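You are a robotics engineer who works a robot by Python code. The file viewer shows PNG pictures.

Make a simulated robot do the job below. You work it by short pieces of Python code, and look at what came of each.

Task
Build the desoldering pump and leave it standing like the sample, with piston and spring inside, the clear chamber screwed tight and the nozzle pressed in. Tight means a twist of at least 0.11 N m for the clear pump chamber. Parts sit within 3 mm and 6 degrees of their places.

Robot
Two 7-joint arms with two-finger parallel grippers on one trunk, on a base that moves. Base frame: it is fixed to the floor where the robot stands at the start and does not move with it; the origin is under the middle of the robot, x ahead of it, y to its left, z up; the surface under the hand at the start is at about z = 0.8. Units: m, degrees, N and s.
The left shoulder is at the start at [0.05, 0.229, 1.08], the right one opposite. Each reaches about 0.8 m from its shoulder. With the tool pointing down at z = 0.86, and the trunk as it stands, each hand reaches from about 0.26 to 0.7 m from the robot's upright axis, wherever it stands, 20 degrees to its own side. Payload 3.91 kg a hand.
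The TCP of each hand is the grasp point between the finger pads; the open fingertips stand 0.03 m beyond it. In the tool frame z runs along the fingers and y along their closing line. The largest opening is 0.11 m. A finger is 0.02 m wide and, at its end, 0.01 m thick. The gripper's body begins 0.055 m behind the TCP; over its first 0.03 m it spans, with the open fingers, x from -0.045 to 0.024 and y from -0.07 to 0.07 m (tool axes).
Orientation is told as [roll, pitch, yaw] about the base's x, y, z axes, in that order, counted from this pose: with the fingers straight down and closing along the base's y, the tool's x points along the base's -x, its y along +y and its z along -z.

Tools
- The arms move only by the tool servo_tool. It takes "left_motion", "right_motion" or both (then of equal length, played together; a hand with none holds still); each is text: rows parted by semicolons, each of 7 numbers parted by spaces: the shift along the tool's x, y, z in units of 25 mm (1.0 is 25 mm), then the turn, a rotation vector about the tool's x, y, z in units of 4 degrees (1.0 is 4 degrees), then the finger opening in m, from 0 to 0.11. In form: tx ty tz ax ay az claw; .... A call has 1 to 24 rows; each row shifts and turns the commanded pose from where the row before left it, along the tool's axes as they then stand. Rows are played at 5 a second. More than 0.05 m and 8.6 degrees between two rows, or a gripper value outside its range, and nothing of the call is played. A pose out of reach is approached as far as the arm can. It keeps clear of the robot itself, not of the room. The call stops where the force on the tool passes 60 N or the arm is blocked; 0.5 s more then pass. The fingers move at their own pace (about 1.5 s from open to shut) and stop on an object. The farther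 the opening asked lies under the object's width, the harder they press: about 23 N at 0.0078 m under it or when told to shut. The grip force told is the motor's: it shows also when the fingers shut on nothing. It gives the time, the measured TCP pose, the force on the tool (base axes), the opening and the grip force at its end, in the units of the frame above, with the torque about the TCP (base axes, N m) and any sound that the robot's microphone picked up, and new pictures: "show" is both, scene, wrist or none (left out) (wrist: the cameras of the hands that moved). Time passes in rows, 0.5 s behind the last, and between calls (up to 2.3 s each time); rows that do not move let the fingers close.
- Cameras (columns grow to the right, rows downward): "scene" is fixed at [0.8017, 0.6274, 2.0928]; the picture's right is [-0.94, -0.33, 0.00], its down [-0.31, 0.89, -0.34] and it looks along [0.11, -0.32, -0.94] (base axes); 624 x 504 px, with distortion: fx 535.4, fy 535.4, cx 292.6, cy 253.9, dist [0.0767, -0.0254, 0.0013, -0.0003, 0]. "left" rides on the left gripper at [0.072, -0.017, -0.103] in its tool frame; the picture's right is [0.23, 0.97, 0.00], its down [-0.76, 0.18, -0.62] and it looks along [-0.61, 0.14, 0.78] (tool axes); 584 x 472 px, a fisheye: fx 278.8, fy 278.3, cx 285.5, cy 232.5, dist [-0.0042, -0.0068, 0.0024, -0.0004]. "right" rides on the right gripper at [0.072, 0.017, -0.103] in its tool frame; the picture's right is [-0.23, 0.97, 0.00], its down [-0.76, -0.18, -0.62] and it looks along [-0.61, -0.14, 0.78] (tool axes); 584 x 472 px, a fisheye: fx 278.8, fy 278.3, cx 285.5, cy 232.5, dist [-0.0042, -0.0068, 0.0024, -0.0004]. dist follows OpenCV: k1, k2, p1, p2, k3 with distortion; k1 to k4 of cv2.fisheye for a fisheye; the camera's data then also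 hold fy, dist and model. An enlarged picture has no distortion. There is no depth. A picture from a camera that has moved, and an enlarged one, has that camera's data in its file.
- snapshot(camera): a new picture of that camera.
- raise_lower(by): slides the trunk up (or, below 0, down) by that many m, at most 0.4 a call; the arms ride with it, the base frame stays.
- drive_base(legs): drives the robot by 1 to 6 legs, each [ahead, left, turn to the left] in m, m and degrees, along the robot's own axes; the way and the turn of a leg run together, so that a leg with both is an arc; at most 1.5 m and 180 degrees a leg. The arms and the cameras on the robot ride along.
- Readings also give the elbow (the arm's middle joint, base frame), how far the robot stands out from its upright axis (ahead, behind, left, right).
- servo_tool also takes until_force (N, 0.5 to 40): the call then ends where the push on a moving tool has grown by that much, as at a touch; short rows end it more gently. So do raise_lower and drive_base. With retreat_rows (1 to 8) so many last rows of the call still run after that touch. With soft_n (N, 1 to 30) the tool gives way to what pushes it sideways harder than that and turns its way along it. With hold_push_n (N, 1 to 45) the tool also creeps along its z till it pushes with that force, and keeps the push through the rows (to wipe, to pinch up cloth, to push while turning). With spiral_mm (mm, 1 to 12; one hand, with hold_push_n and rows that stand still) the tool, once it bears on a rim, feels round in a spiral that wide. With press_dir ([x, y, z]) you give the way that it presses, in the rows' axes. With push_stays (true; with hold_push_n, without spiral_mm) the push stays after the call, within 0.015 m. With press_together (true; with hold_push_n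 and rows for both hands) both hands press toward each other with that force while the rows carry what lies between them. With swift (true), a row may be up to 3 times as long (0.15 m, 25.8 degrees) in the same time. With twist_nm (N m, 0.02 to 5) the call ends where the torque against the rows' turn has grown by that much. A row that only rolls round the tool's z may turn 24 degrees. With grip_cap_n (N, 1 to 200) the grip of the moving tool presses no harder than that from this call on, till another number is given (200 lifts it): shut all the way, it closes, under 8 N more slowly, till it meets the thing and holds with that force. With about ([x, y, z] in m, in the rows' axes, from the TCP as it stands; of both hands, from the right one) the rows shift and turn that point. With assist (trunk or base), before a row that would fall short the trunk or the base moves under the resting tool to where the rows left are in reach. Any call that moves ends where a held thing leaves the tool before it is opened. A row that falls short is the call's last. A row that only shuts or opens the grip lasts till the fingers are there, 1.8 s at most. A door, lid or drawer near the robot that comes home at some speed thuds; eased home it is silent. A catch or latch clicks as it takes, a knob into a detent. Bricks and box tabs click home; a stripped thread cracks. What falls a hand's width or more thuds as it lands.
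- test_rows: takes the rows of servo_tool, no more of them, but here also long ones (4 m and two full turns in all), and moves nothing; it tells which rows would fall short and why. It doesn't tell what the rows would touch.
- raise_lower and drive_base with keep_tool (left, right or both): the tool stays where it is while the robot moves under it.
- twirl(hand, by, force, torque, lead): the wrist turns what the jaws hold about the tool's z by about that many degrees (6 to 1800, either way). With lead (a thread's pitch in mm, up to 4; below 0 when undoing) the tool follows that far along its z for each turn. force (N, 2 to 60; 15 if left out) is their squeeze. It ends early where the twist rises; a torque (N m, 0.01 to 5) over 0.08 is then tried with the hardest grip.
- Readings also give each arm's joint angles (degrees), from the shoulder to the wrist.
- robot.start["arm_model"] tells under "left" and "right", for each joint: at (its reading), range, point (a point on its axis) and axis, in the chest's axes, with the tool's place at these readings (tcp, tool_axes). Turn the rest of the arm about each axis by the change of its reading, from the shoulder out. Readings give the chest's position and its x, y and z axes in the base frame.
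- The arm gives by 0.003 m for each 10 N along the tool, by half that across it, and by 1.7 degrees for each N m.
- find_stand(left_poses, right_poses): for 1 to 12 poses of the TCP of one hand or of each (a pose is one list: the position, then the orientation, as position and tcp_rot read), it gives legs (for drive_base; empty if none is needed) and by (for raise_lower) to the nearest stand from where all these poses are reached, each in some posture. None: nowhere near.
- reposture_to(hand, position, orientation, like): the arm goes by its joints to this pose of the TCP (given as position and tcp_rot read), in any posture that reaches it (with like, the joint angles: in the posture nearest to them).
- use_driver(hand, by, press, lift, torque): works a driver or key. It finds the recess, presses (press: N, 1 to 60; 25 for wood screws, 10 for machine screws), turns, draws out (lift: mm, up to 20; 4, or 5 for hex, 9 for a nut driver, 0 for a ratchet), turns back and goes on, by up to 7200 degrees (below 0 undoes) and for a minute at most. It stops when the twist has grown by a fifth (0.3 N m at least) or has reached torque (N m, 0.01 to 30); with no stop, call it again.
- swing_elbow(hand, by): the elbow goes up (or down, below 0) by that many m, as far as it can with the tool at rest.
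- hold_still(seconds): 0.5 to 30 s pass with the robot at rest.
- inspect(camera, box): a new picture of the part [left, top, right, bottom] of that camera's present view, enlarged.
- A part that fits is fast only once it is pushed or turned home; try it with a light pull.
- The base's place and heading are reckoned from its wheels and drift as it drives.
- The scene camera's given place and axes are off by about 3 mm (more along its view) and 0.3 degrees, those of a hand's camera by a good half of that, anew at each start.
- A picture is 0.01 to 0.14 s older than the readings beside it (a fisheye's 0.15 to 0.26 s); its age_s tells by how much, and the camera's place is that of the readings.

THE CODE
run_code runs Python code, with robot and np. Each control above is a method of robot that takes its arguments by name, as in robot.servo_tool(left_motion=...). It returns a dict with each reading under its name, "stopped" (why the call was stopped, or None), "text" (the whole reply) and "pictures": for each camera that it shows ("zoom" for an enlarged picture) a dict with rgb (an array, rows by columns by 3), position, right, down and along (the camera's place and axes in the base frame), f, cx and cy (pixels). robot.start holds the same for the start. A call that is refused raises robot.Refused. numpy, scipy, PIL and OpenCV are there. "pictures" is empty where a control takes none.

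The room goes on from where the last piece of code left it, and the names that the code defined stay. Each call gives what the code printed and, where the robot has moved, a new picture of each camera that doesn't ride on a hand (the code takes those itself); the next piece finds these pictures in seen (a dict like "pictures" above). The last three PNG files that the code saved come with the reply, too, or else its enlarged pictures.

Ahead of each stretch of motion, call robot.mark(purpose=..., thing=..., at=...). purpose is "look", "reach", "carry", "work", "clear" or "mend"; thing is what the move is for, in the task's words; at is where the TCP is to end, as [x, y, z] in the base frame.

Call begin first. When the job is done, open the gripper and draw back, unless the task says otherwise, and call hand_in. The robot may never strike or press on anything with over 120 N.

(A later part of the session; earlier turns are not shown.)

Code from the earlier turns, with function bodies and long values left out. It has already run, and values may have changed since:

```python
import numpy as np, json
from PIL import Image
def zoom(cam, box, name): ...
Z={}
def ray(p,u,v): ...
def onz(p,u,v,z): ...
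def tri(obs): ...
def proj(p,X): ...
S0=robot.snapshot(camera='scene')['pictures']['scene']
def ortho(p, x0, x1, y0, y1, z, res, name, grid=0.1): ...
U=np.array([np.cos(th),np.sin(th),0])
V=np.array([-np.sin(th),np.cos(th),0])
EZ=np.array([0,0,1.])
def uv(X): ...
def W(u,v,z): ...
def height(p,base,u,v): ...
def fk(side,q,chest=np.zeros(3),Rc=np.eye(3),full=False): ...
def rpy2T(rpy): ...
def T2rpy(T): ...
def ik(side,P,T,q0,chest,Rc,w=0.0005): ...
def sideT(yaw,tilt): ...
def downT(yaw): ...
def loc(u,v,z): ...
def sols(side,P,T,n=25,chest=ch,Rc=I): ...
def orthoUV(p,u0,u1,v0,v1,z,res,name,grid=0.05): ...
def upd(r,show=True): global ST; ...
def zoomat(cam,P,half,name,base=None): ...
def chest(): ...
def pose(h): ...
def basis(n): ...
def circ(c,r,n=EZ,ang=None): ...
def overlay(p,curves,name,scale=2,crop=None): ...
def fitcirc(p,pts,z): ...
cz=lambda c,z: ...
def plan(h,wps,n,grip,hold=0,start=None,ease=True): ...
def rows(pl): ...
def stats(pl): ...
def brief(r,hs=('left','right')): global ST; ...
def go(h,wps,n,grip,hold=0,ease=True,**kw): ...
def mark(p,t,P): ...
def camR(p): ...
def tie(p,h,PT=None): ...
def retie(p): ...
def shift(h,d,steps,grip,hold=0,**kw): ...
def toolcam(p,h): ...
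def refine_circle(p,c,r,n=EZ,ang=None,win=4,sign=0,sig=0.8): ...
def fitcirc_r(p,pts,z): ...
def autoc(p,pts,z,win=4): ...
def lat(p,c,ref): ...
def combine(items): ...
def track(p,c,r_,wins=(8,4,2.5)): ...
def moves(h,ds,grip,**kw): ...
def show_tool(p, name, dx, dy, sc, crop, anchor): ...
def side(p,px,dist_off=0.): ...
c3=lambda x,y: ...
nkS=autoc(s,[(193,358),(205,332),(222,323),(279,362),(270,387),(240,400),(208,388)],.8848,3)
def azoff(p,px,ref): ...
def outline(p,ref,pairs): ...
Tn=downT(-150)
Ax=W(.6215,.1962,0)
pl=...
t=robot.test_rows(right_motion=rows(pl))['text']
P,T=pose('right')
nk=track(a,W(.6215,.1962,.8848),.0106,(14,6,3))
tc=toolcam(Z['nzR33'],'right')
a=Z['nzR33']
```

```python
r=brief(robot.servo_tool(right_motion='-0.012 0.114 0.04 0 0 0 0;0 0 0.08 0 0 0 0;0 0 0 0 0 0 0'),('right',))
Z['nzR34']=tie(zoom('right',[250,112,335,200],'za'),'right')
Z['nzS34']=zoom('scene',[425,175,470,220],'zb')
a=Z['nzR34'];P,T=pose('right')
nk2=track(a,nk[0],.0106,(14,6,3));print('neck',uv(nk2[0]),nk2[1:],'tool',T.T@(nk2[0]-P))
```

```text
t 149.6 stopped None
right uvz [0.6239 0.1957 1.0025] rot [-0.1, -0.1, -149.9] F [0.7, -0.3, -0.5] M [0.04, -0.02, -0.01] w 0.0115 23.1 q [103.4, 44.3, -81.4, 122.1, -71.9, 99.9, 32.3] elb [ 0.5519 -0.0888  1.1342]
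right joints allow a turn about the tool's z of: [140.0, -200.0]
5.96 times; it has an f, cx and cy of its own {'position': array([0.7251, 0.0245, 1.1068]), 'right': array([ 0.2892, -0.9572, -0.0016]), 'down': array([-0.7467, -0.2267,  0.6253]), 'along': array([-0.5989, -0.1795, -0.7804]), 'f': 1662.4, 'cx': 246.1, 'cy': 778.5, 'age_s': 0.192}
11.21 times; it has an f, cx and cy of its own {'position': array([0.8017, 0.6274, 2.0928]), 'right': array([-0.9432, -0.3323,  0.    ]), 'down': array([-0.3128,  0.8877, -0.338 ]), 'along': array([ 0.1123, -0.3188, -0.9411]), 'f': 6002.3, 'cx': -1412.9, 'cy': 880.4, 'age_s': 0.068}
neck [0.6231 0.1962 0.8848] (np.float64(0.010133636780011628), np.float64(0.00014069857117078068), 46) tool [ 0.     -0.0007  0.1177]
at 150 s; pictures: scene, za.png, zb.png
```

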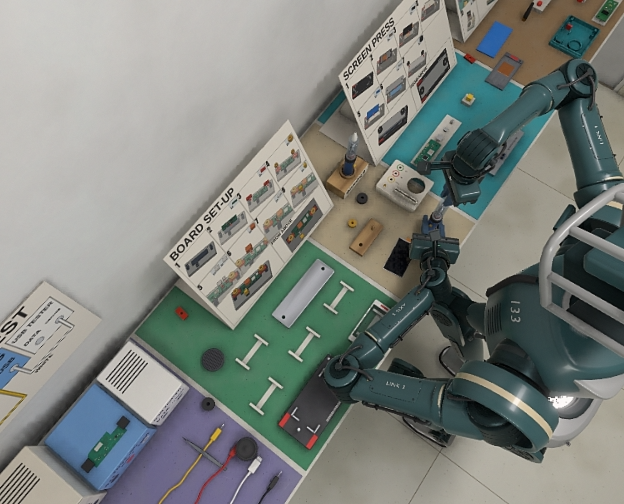

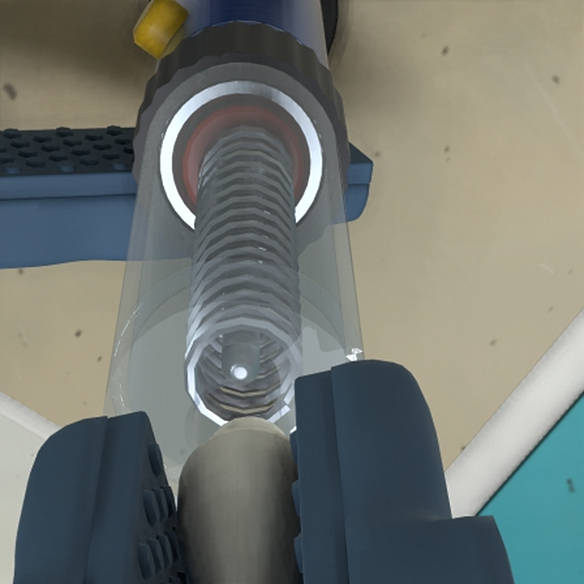

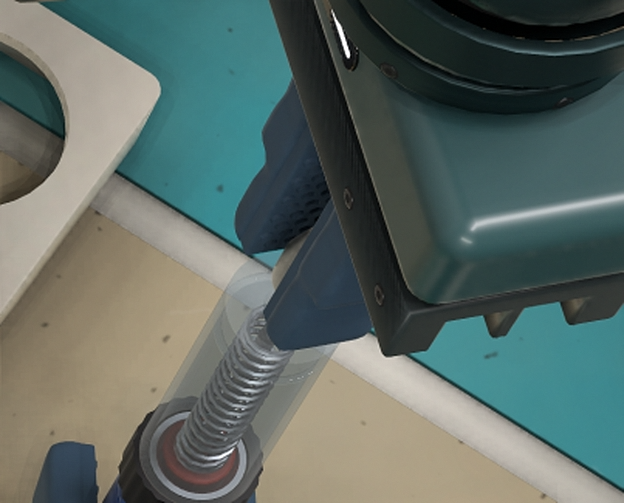

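```python
nk2=autoc(a,[(160,160),(172,115),(205,88),(242,81),(283,91),(312,120),(323,160),(305,212),(180,215)],.8848,3);print('neck',uv(nk2[0]),nk2[1:],'tool',T.T@(nk2[0]-P))
tc=toolcam(a,'right');print('rod tip',onz(tc,239,372,1.0025-.9465))
n_,o_=outline(a,cz(nk2[0],.95),[('tube low',(131,230),(349,230)),('tube hi',(108,390),(363,345)),('shank',(217,432),(283,432))])
s=Z['nzS34'];refS=cz(nkS[0],.96)
nS,oS=outline(s,refS,[('tube',(200,340),(300,415)),('tube hi',(232,277),(335,355))])
# fingertip corners in the scene picture: far finger inner +x corner, near finger inner +x corner
for nm,px,tp in [('far inner +x',(249,254),[.0105,.0068,.03]),('near inner +x',(265,312),[.0105,-.0068,.03]),('near outer -x',(371,330),[-.0105,-.0155,.028]),('nozzle edge',(273,275),None)]:
    x=azoff(s,px,refS)[0]
    print(nm,x-np.mean(oS), 'expected if centred', None if tp is None else (T@np.array(tp))[:2]@nS)
print(T.T@np.array([*nS,0]))
```

```text
neck [0.6241 0.1967 0.8848] (np.float64(0.010639637302312651), np.float64(3.0389930163266313e-05), 68) tool [ 0.0011 -0.0004  0.1177]
rod tip [ 0.0006 -0.0004  0.056 ]
tube low centre 0.0001 half 0.0129 z 0.912 0.910
tube hi centre 0.0001 half 0.0128 z 0.954 0.943
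shank centre 0.0013 half 0.0032 z 0.961 0.961
tube centre -0.0005 half 0.0130 z 0.930 0.923
tube hi centre 0.0004 half 0.0132 z 0.960 0.953
far inner +x 0.013019533182117746 expected if centred 0.012191586661972098
near inner +x 0.004092980720360965 expected if centred 0.0026997636013097403
near outer -x -0.01606098953262478 expected if centred -0.018406709187552626
nozzle edge 0.006648908922678425 expected if centred None
[ 0.7162  0.6979 -0.0025]
at 150 s; pictures: none, as the robot has not moved
```

```python
mark('work','nozzle',cz(Ax,.991))
r=brief(robot.servo_tool(right_motion='0.026 -0.022 0.02 0 0 0 0;'+';'.join(['0 0 0.05 0 0 0 0']*11),until_force=7))
Z['nzR35']=tie(zoom('right',[250,112,335,200],'za'),'right')
Z['nzS35']=zoom('scene',[425,175,470,220],'zb')
```

```text
t 152.0 stopped stopped in row 9 (right hand): the force on the tool changed by as much as was asked; the commanded pose now lies on the row's line, as far along as the tool got
left uvz [0.6167 0.2027 0.8394] rot [-0.1, 67.7, 101.0] F [-0.2, -0.2, 0.5] M [0.02, -0.05, -0.01] w 0.0247 22.9 q [55.8, 19.7, -94.5, 120.0, -1.2, -46.0, -117.5] elb [0.5759 0.652  0.9075]
right uvz [0.6229 0.1973 0.997 ] rot [-0.1, -0.1, -149.9] F [1.4, -0.1, -0.8] M [-0.02, -0.01, 0.02] w 0.0115 23.2 q [102.8, 44.3, -81.7, 122.5, -72.6, 99.5, 32.5] elb [ 0.5508 -0.0896  1.1293]
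right joints allow a turn about the tool's z of: [140.0, -200.0]
stopped in row 9 (right hand): the force on the tool changed by as much as was asked; the commanded pose now lies on the row's line, as far along as the tool got
5.96 times; it has an f, cx and cy of its own {'position': array([0.7244, 0.0249, 1.1012]), 'right': array([ 0.2895, -0.9571, -0.0015]), 'down': array([-0.7467, -0.2268,  0.6252]), 'along': array([-0.5988, -0.1799, -0.7805]), 'f': 1662.4, 'cx': 246.1, 'cy': 778.5, 'age_s': 0.213}
11.21 times; it has an f, cx and cy of its own {'position': array([0.8017, 0.6274, 2.0928]), 'right': array([-0.9432, -0.3323,  0.    ]), 'down': array([-0.3128,  0.8877, -0.338 ]), 'along': array([ 0.1123, -0.3188, -0.9411]), 'f': 6002.3, 'cx': -1412.9, 'cy': 880.4, 'age_s': 0.088}
at 152 s; pictures: scene, za.png, zb.png
```

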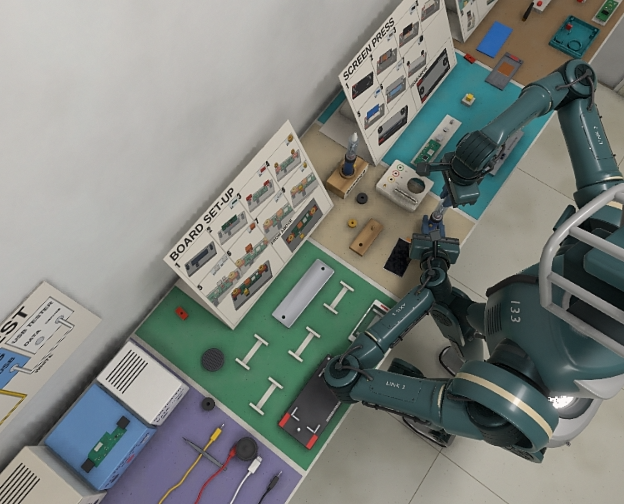

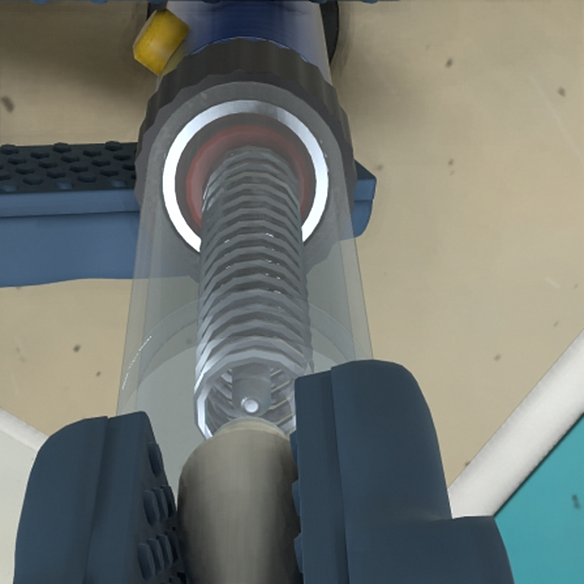

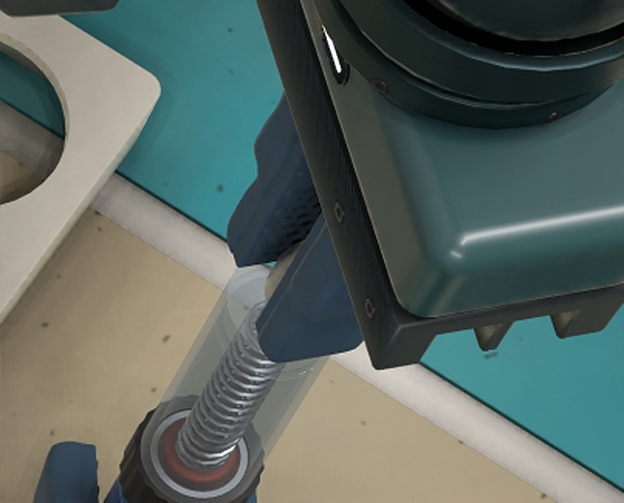

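```python
a=Z['nzR35'];P,T=pose('right')
nk3=autoc(a,[(163,180),(175,135),(208,107),(246,99),(287,110),(317,140),(328,180),(310,232),(183,235)],.8848,3);print('neck',uv(nk3[0]),nk3[1:],'tool',T.T@(nk3[0]-P))
tc=toolcam(a,'right');print('rod tip',onz(tc,250,405,.997-.9465))
s=Z['nzS35']
for nm,px,tp in [('far inner +x',(239,266),[.0105,.0068,.03]),('near inner +x',(256,325),[.0105,-.0068,.03]),('nozzle edge',(265,288),None)]:
    x=azoff(s,px,refS)[0]
    print(nm,x-np.mean(oS), 'expected if centred', None if tp is None else (T@np.array(tp))[:2]@nS)
Z['nzS35b']=zoom('scene',[438,190,458,210],'za')
Z['nzR35b']=tie(zoom('right',[262,155,312,205],'zb'),'right')
```

```text
neck [0.6228 0.1974 0.8848] (np.float64(0.010663590565347452), np.float64(2.7655765653203726e-05), 67) tool [ 0.0002 -0.      0.1122]
rod tip [-0.0007  0.0004  0.0505]
far inner +x 0.013514658715287035 expected if centred 0.012191586661972098
near inner +x 0.004266968864549284 expected if centred 0.0026997636013097403
nozzle edge 0.006659505473870678 expected if centred None
15.35 times; it has an f, cx and cy of its own {'position': array([0.8017, 0.6274, 2.0928]), 'right': array([-0.9432, -0.3323,  0.    ]), 'down': array([-0.3128,  0.8877, -0.338 ]), 'along': array([ 0.1123, -0.3188, -0.9411]), 'f': 8220.8, 'cx': -2058.7, 'cy': 1074.7, 'age_s': 0.088}
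7.81 times; it has an f, cx and cy of its own {'position': array([0.7244, 0.0249, 1.1012]), 'right': array([ 0.2895, -0.9571, -0.0015]), 'down': array([-0.7467, -0.2268,  0.6252]), 'along': array([-0.5988, -0.1799, -0.7805]), 'f': 2178.6, 'cx': 280.0, 'cy': 712.4, 'age_s': 0.213}
at 152 s; pictures: za.png, zb.png
```

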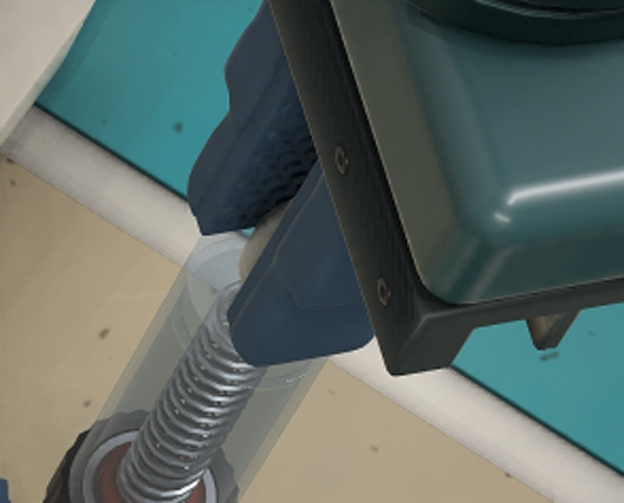

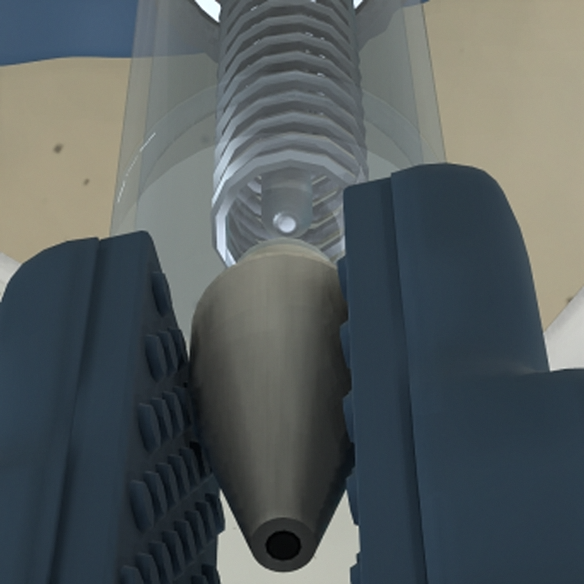

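```python
r=brief(robot.servo_tool(right_motion=';'.join(['0 0 0 0 0 0 0']*8),hold_push_n=20))
Z['nzR36']=tie(zoom('right',[250,112,335,200],'za'),'right')
Z['nzS36']=zoom('scene',[438,190,458,210],'zb')
Z['nzR36b']=tie(zoom('right',[262,155,312,205],'zc'),'right')
```

```text
t 153.7 stopped None
left uvz [0.6166 0.2029 0.8391] rot [-0.1, 68.0, 101.1] F [0.2, 0.9, -2.0] M [-0.08, -0.01, 0.01] w 0.0247 23.0 q [55.6, 19.8, -94.4, 119.9, -1.4, -45.7, -117.4] elb [0.5788 0.6542 0.9061]
right uvz [0.6229 0.1965 0.9922] rot [0.1, 0.2, -150.1] F [-0.5, -0.8, 19.8] M [-0.07, 0.02, 0.0] w 0.0115 23.0 q [102.0, 44.5, -81.9, 123.1, -73.8, 98.8, 32.8] elb [ 0.5528 -0.0903  1.1285]
left_mean force: [0.27, -0.06, -1.22]
right_mean force: [-0.19, -0.62, 14.12]
right joints allow a turn about the tool's z of: [140.0, -200.0]
heard: snap
5.96 times; it has an f, cx and cy of its own {'position': array([0.7238, 0.0253, 1.0961]), 'right': array([ 0.2888, -0.9574,  0.0002]), 'down': array([-0.7506, -0.2263,  0.6209]), 'along': array([-0.5944, -0.1794, -0.7839]), 'f': 1662.4, 'cx': 246.1, 'cy': 778.5, 'age_s': 0.199}
15.35 times; it has an f, cx and cy of its own {'position': array([0.8017, 0.6274, 2.0928]), 'right': array([-0.9432, -0.3323,  0.    ]), 'down': array([-0.3128,  0.8877, -0.338 ]), 'along': array([ 0.1123, -0.3188, -0.9411]), 'f': 8220.8, 'cx': -2058.7, 'cy': 1074.7, 'age_s': 0.107}
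7.81 times; it has an f, cx and cy of its own {'position': array([0.7238, 0.0253, 1.0961]), 'right': array([ 0.2888, -0.9574,  0.0002]), 'down': array([-0.7506, -0.2263,  0.6209]), 'along': array([-0.5944, -0.1794, -0.7839]), 'f': 2178.6, 'cx': 280.0, 'cy': 712.4, 'age_s': 0.199}
at 154 s; pictures: scene, za.png, zb.png, zc.png
```

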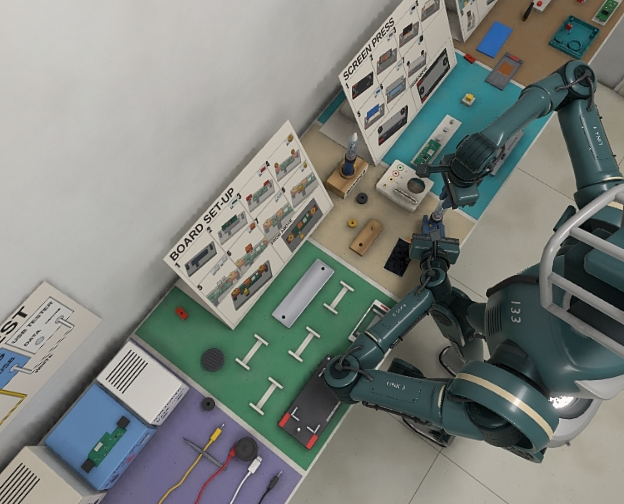

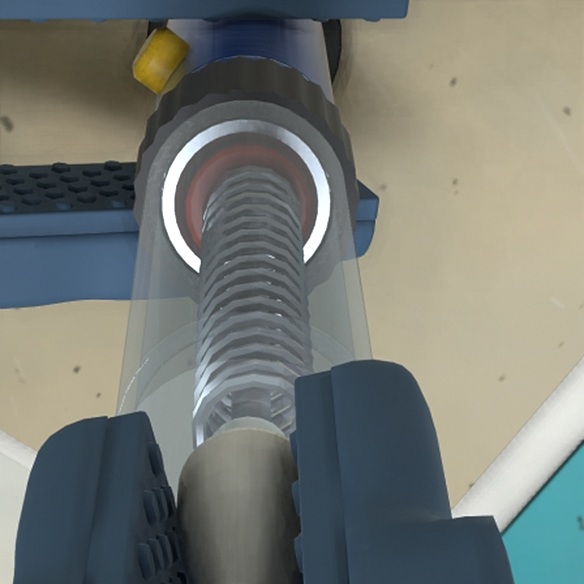

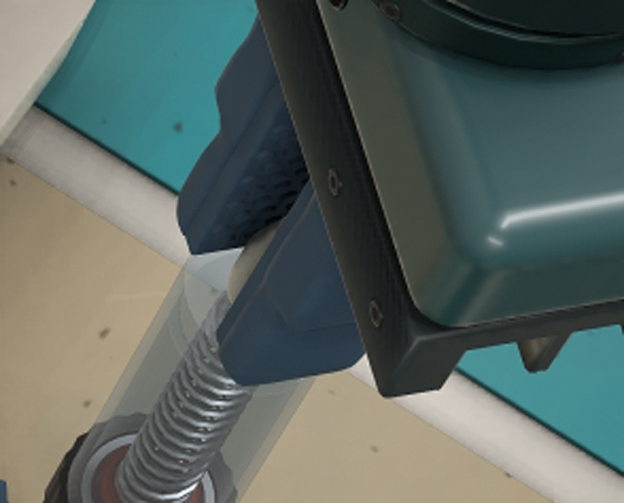

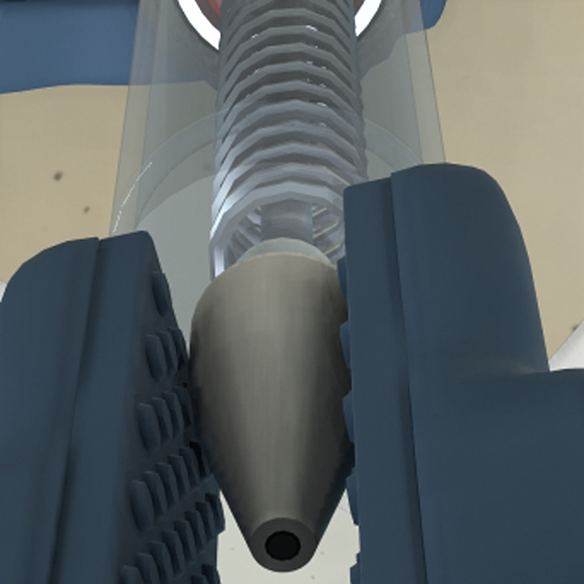

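```python
r=brief(robot.hold_still(seconds=0.5))
```

```text
t 154.2 stopped None
left uvz [0.6166 0.2029 0.8391] rot [-0.1, 68.0, 101.0] F [1.0, -0.2, -1.9] M [-0.12, -0.02, 0.0] w 0.0247 23.0 q [55.6, 19.8, -94.4, 119.9, -1.4, -45.7, -117.5] elb [0.5788 0.6542 0.9061]
right uvz [0.6229 0.1965 0.9922] rot [0.1, 0.2, -150.1] F [0.0, -1.1, 18.8] M [-0.06, 0.01, 0.01] w 0.0115 23.1 q [102.0, 44.5, -81.9, 123.1, -73.8, 98.8, 32.8] elb [ 0.5528 -0.0903  1.1285]
left_mean force: [1.1, -0.25, -2.0]
right_mean force: [-0.48, -0.87, 19.25]
at 154 s; pictures: scene
```

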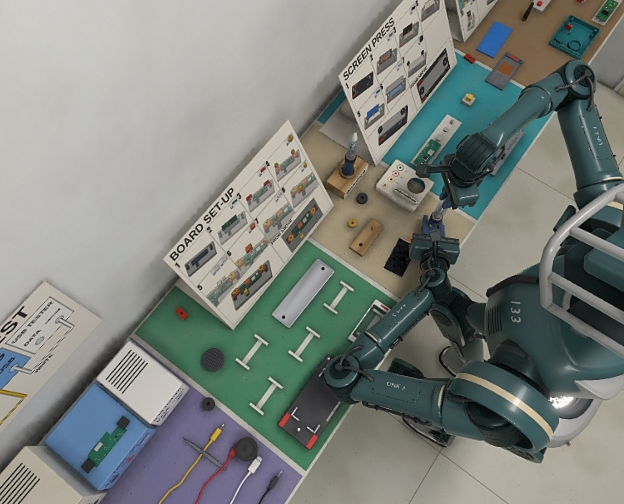

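```python
r=brief(robot.servo_tool(right_motion='0 0 -0.04 0 0 0 0;0 0 -0.04 0 0 0 0;0 0 0 0 0 0 0;0 0 0 0 0 0 0;0 0 0 0 0 0 0'))
```

```text
t 155.3 stopped None
left uvz [0.6166 0.2029 0.8392] rot [-0.1, 67.8, 101.0] F [1.1, 0.6, -1.7] M [-0.02, -0.02, 0.02] w 0.0247 23.2 q [55.8, 19.7, -94.5, 119.9, -1.1, -45.9, -117.5] elb [0.5775 0.6562 0.906 ]
right uvz [0.6233 0.1961 0.9922] rot [0.0, 0.2, -150.0] F [-0.8, -0.2, 16.4] M [-0.01, 0.04, -0.02] w 0.0115 22.9 q [101.9, 44.6, -81.8, 123.0, -73.7, 98.9, 32.6] elb [ 0.5528 -0.0903  1.1285]
left_mean force: [0.28, 0.37, -1.82]
right_mean force: [-0.53, 0.12, 16.52]
right joints allow a turn about the tool's z of: [140.0, -200.0]
at 155 s; pictures: scene
```

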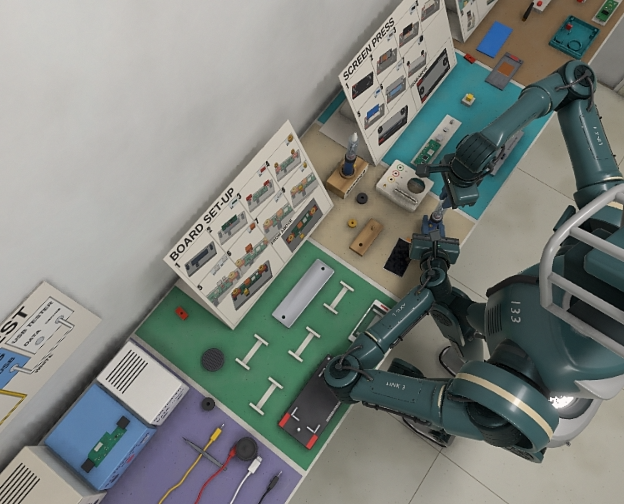

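```python
r=brief(robot.servo_tool(right_motion=';'.join(['0 0 -0.06 0 0 0 0']*3+['0 0 -0.03 0 0 0 0']*4+['0 0 0 0 0 0 0']*3)))
Z['nzR37b']=tie(zoom('right',[262,155,312,205],'zc'),'right')
```

```text
t 157.4 stopped None
left uvz [0.6177 0.2033 0.8392] rot [-0.8, 67.8, 100.4] F [-1.0, -0.8, 0.7] M [0.05, -0.15, -0.04] w 0.0247 22.6 q [55.9, 19.6, -94.5, 120.0, -1.2, -46.1, -117.7] elb [0.5758 0.656  0.9088]
right uvz [0.622 0.196 0.992] rot [-0.1, 0.0, -150.1] F [1.8, 0.6, -2.4] M [0.06, -0.07, 0.03] w 0.0115 22.7 q [102.1, 44.6, -81.6, 123.1, -73.3, 99.1, 32.7] elb [ 0.5528 -0.0903  1.1285]
left_mean force: [-1.63, -0.45, 0.74]
right_mean force: [1.52, 0.74, -1.83]
right joints allow a turn about the tool's z of: [140.0, -200.0]
7.81 times; it has an f, cx and cy of its own {'position': array([0.7236, 0.0242, 1.0978]), 'right': array([ 0.2906, -0.9568, -0.003 ]), 'down': array([-0.7469, -0.2289,  0.6243]), 'along': array([-0.598 , -0.1792, -0.7812]), 'f': 2178.6, 'cx': 280.0, 'cy': 712.4, 'age_s': 0.205}
at 157 s; pictures: scene, zc.png
```

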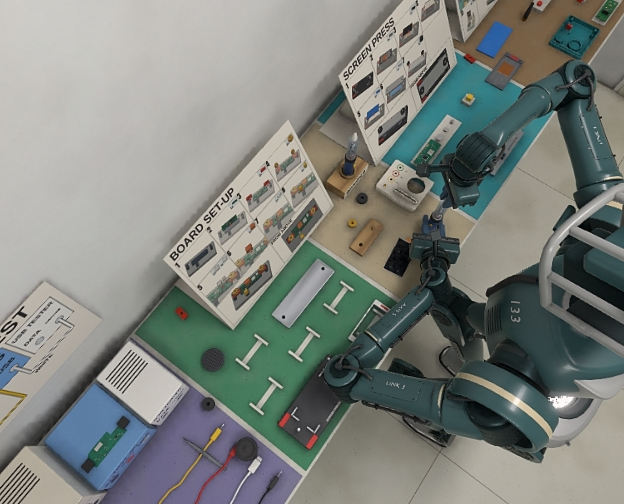

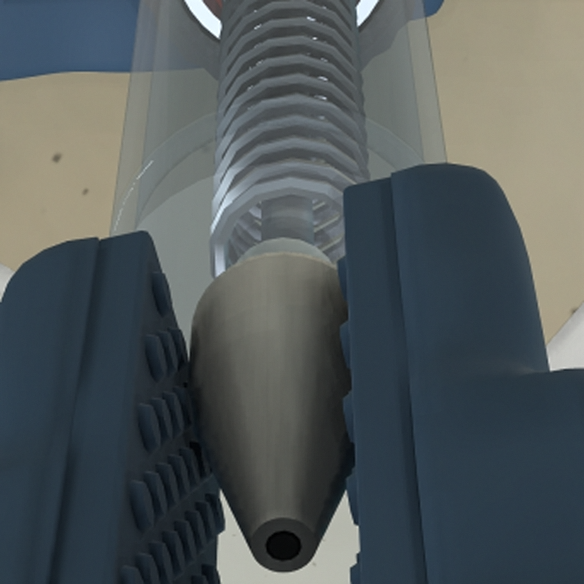

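```python
P,T=pose('right');Pend=W(.60,.06,1.07)
mark('clear','nozzle',Pend)
r=brief(robot.servo_tool(right_motion='0 0 0 0 0 0 0.034'),('right',))
Z['nzR38']=tie(zoom('right',[250,120,335,215],'za'),'right')
P,T=pose('right')
r=go('right',[(P+0.04*EZ,T),(W(.615,.16,1.06),T),(Pend,T)],10,lambda s:0.034+0.03*s)
brief(r,('left',))
Z['doneS']=zoom('scene',[418,186,468,246],'zb')
Z['doneL']=tie(zoom('left',[220,40,400,260],'zc'),'left')
```

```text
t 158.2 stopped None
right uvz [0.6222 0.1949 0.994 ] rot [-0.1, 0.0, -150.1] F [0.3, 0.0, -0.4] M [-0.03, 0.02, -0.01] w 0.0336 0.0 q [102.2, 44.6, -81.5, 123.0, -73.2, 99.2, 32.6] elb [ 0.5527 -0.0924  1.1314]
left_mean force: [-0.66, -0.48, 0.83]
right_mean force: [0.38, -0.02, -0.54]
right joints allow a turn about the tool's z of: [140.0, -200.0]
5.66 times; it has an f, cx and cy of its own {'position': array([0.7224, 0.0248, 1.0976]), 'right': array([ 0.289 , -0.9573, -0.002 ]), 'down': array([-0.7476, -0.2269,  0.6242]), 'along': array([-0.598 , -0.1789, -0.7813]), 'f': 1577.9, 'cx': 248.4, 'cy': 683.3, 'age_s': 0.206}
max step 0.024 m 0.0 deg
t 160.9 stopped None
right uvz [0.6002 0.0601 1.0705] rot [0.2, -0.2, -150.2] F [-0.5, -0.4, -0.4] M [0.03, 0.0, 0.0] w 0.0635 0.1 q [110.8, 67.3, -75.6, 121.3, -64.1, 113.6, 13.0] elb [ 0.4494 -0.1659  1.1361]
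right joints allow a turn about the tool's z of: [160.0, -180.0]
t 160.9 stopped None
left uvz [0.6172 0.2027 0.8387] rot [0.0, 67.8, 101.0] F [0.1, -0.2, 0.1] M [0.04, -0.01, -0.02] w 0.0247 22.9 q [55.6, 19.8, -94.5, 119.8, -1.4, -45.7, -117.5] elb [0.5754 0.6555 0.9098]
right joints allow a turn about the tool's z of: [160.0, -180.0]
8.42 times; it has an f, cx and cy of its own {'position': array([0.8017, 0.6274, 2.0928]), 'right': array([-0.9432, -0.3323,  0.    ]), 'down': array([-0.3128,  0.8877, -0.338 ]), 'along': array([ 0.1123, -0.3188, -0.9411]), 'f': 4510.0, 'cx': -947.1, 'cy': 569.3, 'age_s': 0.069}
2.08 times; it has an f, cx and cy of its own {'position': array([0.653 , 0.0834, 0.9456]), 'right': array([-0.9389, -0.2722,  0.2105]), 'down': array([-0.3413,  0.8141, -0.4699]), 'along': array([-0.0435, -0.5131, -0.8572]), 'f': 580.5, 'cx': 220.7, 'cy': 522.7, 'age_s': 0.206}
at 161 s; pictures: scene, za.png, zb.png, zc.png
```

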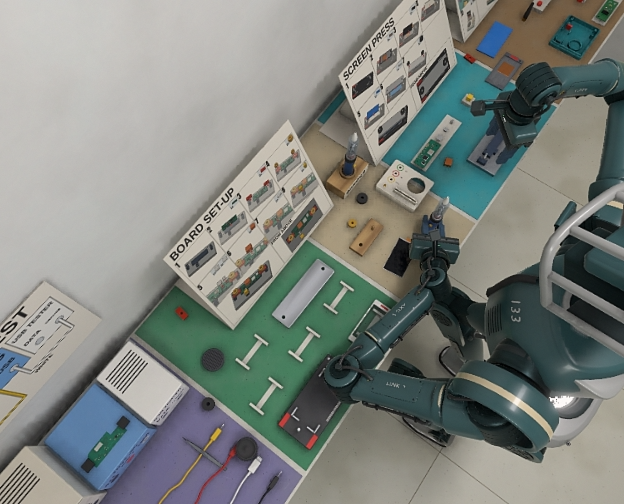

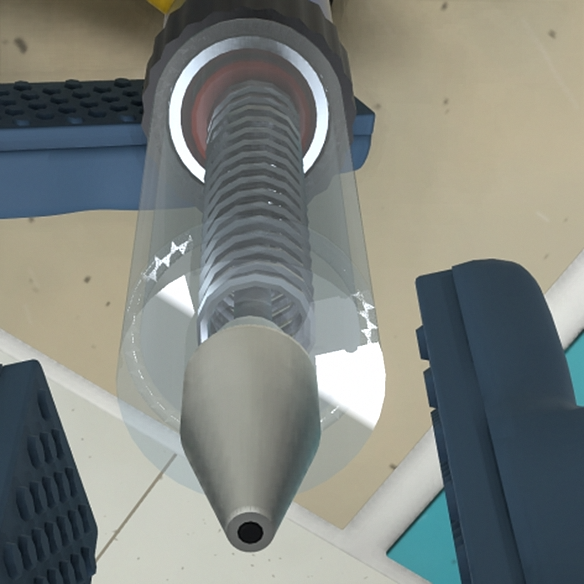

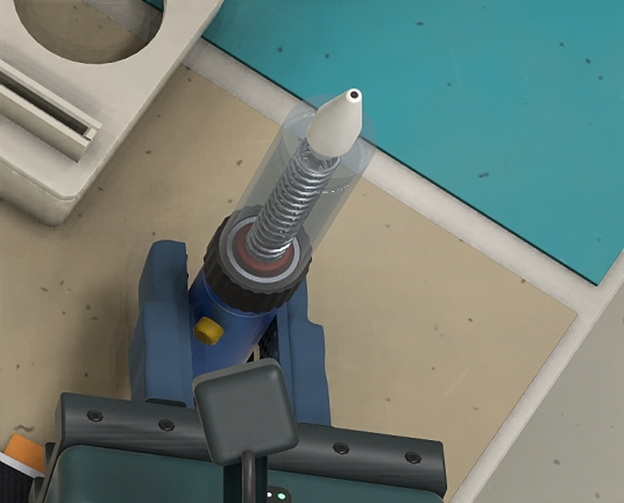

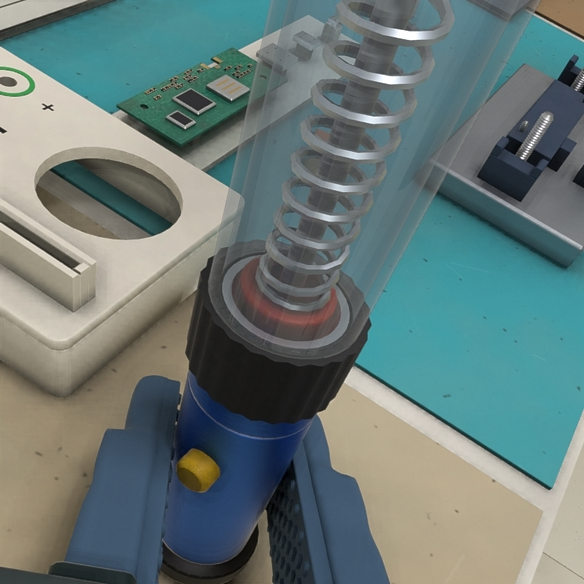

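```python
s=Z['doneS']
nO=autoc(s,[(227,248),(238,223),(300,250),(292,274),(264,285),(237,275)],.8848,3);print('ours',uv(nO[0]),nO[1:],'tip',height(s,nO[0],354.5,95)[0]-.8848,height(s,nO[0],354.5,95)[1])
s2=Z['s2'];nS_=autoc(s2,[(235,325),(245,297),(338,330),(325,362),(287,376),(248,360)],.9219,3);print('sample',nS_[1:],'tip',height(s2,nS_[0],340,59)[0]-.9219)
P,T=pose('left');hz=T[:,2].copy();hz[2]=0;hz/=np.linalg.norm(hz)
Pl=P-0.10*hz+0.06*EZ+0.02*U
mark('clear','pump body',Pl)
r=brief(robot.servo_tool(left_motion='0 0 0 0 0 0 0.022;0 0 0 0 0 0 0.028;0 0 0 0 0 0 0.036;0 0 0 0 0 0 0.048;0 0 0 0 0 0 0.048'),('left',))
Z['relL']=tie(zoom('left',[220,40,400,260],'za'),'left')
Z['relS']=zoom('scene',[418,186,468,246],'zb')
```

```text
ours [0.6148 0.1972 0.8848] (np.float64(0.010574800342700912), np.float64(4.142749522636005e-05), 70) tip 0.10193276133013418 0.0009653608189206698
sample (np.float64(0.010650129814383862), np.float64(4.180790509293077e-05), 64) tip 0.10221060955639205
t 162.4 stopped None
left uvz [0.6172 0.2027 0.8387] rot [-0.1, 67.8, 100.9] F [0.9, 1.1, -0.8] M [0.02, 0.01, 0.02] w 0.0483 0.1 q [55.6, 19.8, -94.5, 119.8, -1.4, -45.8, -117.5] elb [0.5754 0.6555 0.9098]
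left_mean force: [-0.28, -0.07, 0.03]
right_mean force: [-0.05, -0.04, -0.19]
left joints allow a turn about the tool's z of: [150.0, -140.0]
2.08 times; it has an f, cx and cy of its own {'position': array([0.6529, 0.0834, 0.9456]), 'right': array([-0.939 , -0.2722,  0.2101]), 'down': array([-0.3412,  0.814 , -0.4701]), 'along': array([-0.0431, -0.5131, -0.8572]), 'f': 580.5, 'cx': 220.7, 'cy': 522.7, 'age_s': 0.192}
8.42 times; it has an f, cx and cy of its own {'position': array([0.8017, 0.6274, 2.0928]), 'right': array([-0.9432, -0.3323,  0.    ]), 'down': array([-0.3128,  0.8877, -0.338 ]), 'along': array([ 0.1123, -0.3188, -0.9411]), 'f': 4510.0, 'cx': -947.1, 'cy': 569.3, 'age_s': 0.088}
at 162 s; pictures: scene, za.png, zb.png
```

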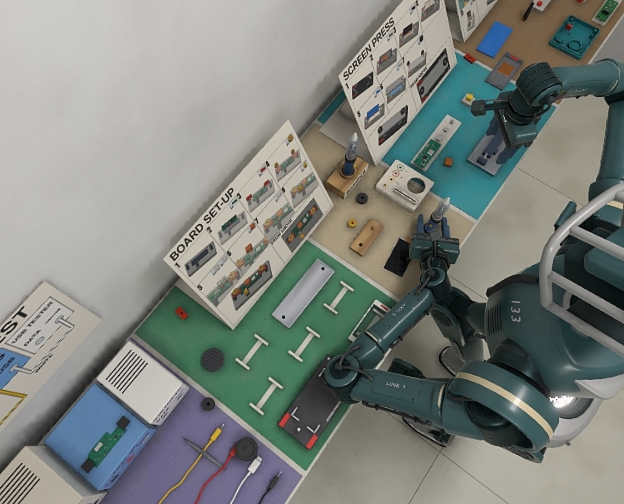

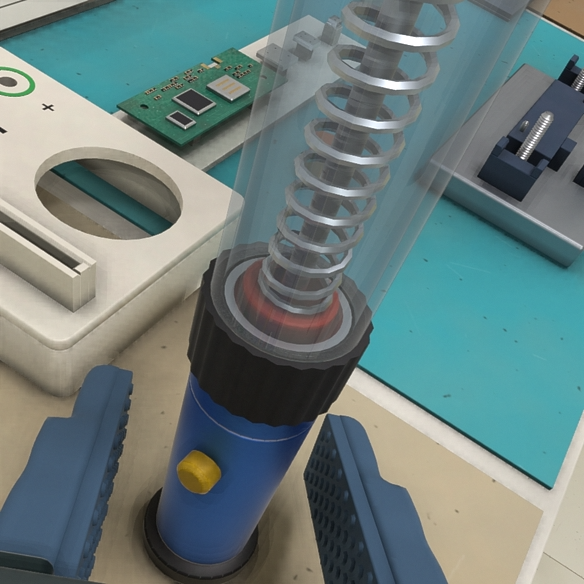

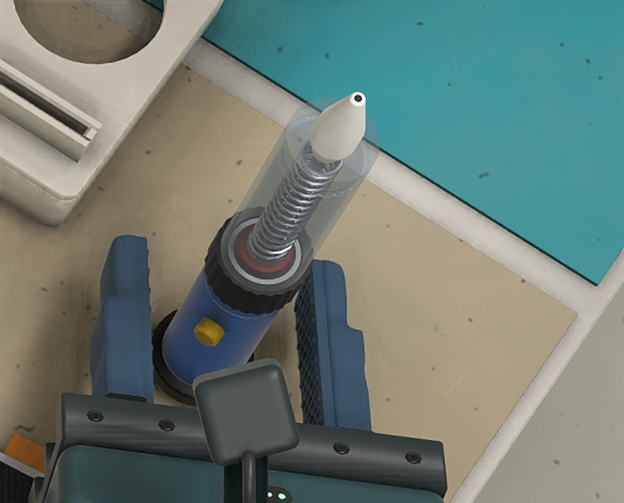

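```python
P,T=pose('left')
Pl=P-0.10*hz+0.055*EZ+0.025*U
mark('clear','pump body',Pl)
pl=plan('left',[(P-0.045*hz+0.015*EZ,T),(Pl,T)],9,lambda s:0.048+0.02*max(0,s-.4))
t=robot.test_rows(left_motion=rows(pl))['text'];print(t)
if 'every row' in t:
    r=brief(robot.servo_tool(left_motion=rows(pl)))
    Z['finS']=zoom('scene',[330,120,480,280],'za')
    Z['finL']=zoom('left',[200,10,380,190],'zb')
    S9=robot.snapshot(camera='scene')['pictures']['scene']
    d=np.abs(S9['rgb'].astype(int)-S0['rgb'].astype(int)).max(2)
    Image.fromarray(np.clip(d*3,0,255).astype(np.uint8)).save('zc.png')
```

```text
every row is in reach
t 164.6 stopped None
left uvz [0.5948 0.29   0.8925] rot [0.0, 67.8, 101.0] F [-0.6, 0.2, -0.1] M [0.0, 0.04, 0.02] w 0.0597 0.1 q [61.8, 37.3, -93.6, 139.2, 4.5, -47.3, -117.8] elb [0.5593 0.7415 0.9558]
right uvz [0.6003 0.0601 1.0706] rot [0.2, -0.2, -150.2] F [0.3, 0.2, -0.3] M [0.01, -0.02, 0.0] w 0.0635 0.0 q [110.8, 67.3, -75.6, 121.3, -64.1, 113.6, 13.0] elb [ 0.4494 -0.1659  1.1361]
left joints allow a turn about the tool's z of: [130.0, -200.0]
3.16 times; it has an f, cx and cy of its own {'position': array([0.8017, 0.6274, 2.0928]), 'right': array([-0.9432, -0.3323,  0.    ]), 'down': array([-0.3128,  0.8877, -0.338 ]), 'along': array([ 0.1123, -0.3188, -0.9411]), 'f': 1689.5, 'cx': -40.0, 'cy': 420.7, 'age_s': 0.108}
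2.21 times; it has an f, cx and cy of its own {'position': array([0.6573, 0.172 , 0.9996]), 'right': array([-0.9387, -0.272 ,  0.2115]), 'down': array([-0.3417,  0.8138, -0.47  ]), 'along': array([-0.0443, -0.5135, -0.8569]), 'f': 617.5, 'cx': 276.7, 'cy': 678.8, 'age_s': 0.212}
at 165 s; pictures: scene, za.png, zb.png, zc.png
```

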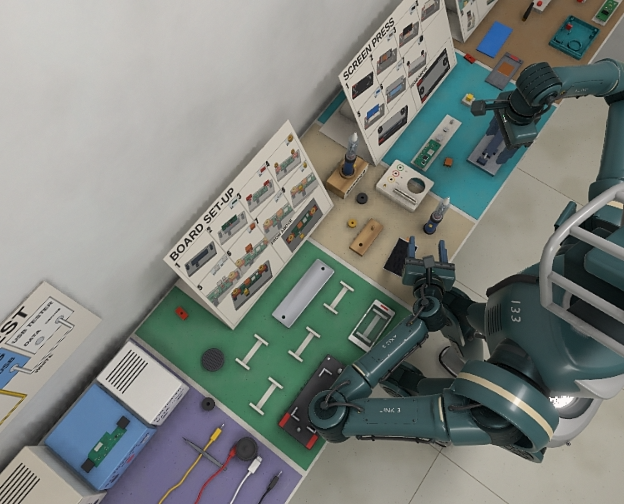

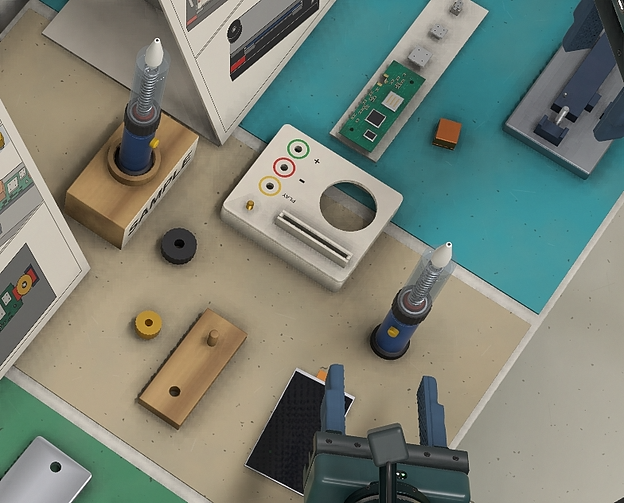

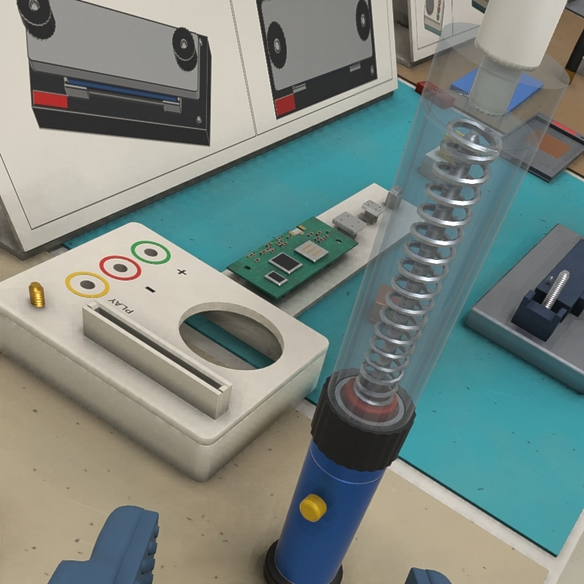

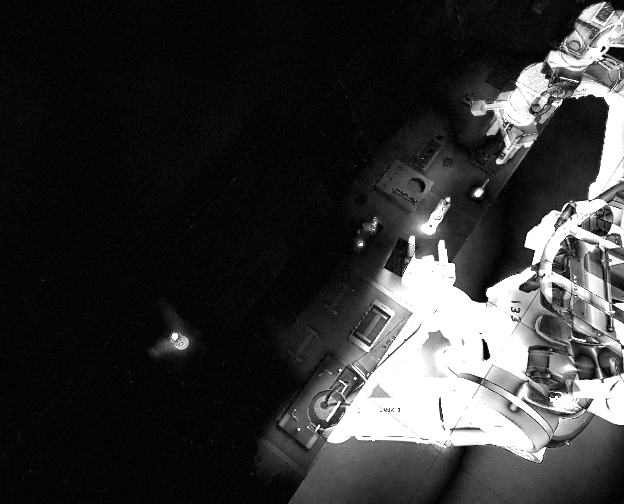

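Request:
hand_in()

```text
Handed in.
```

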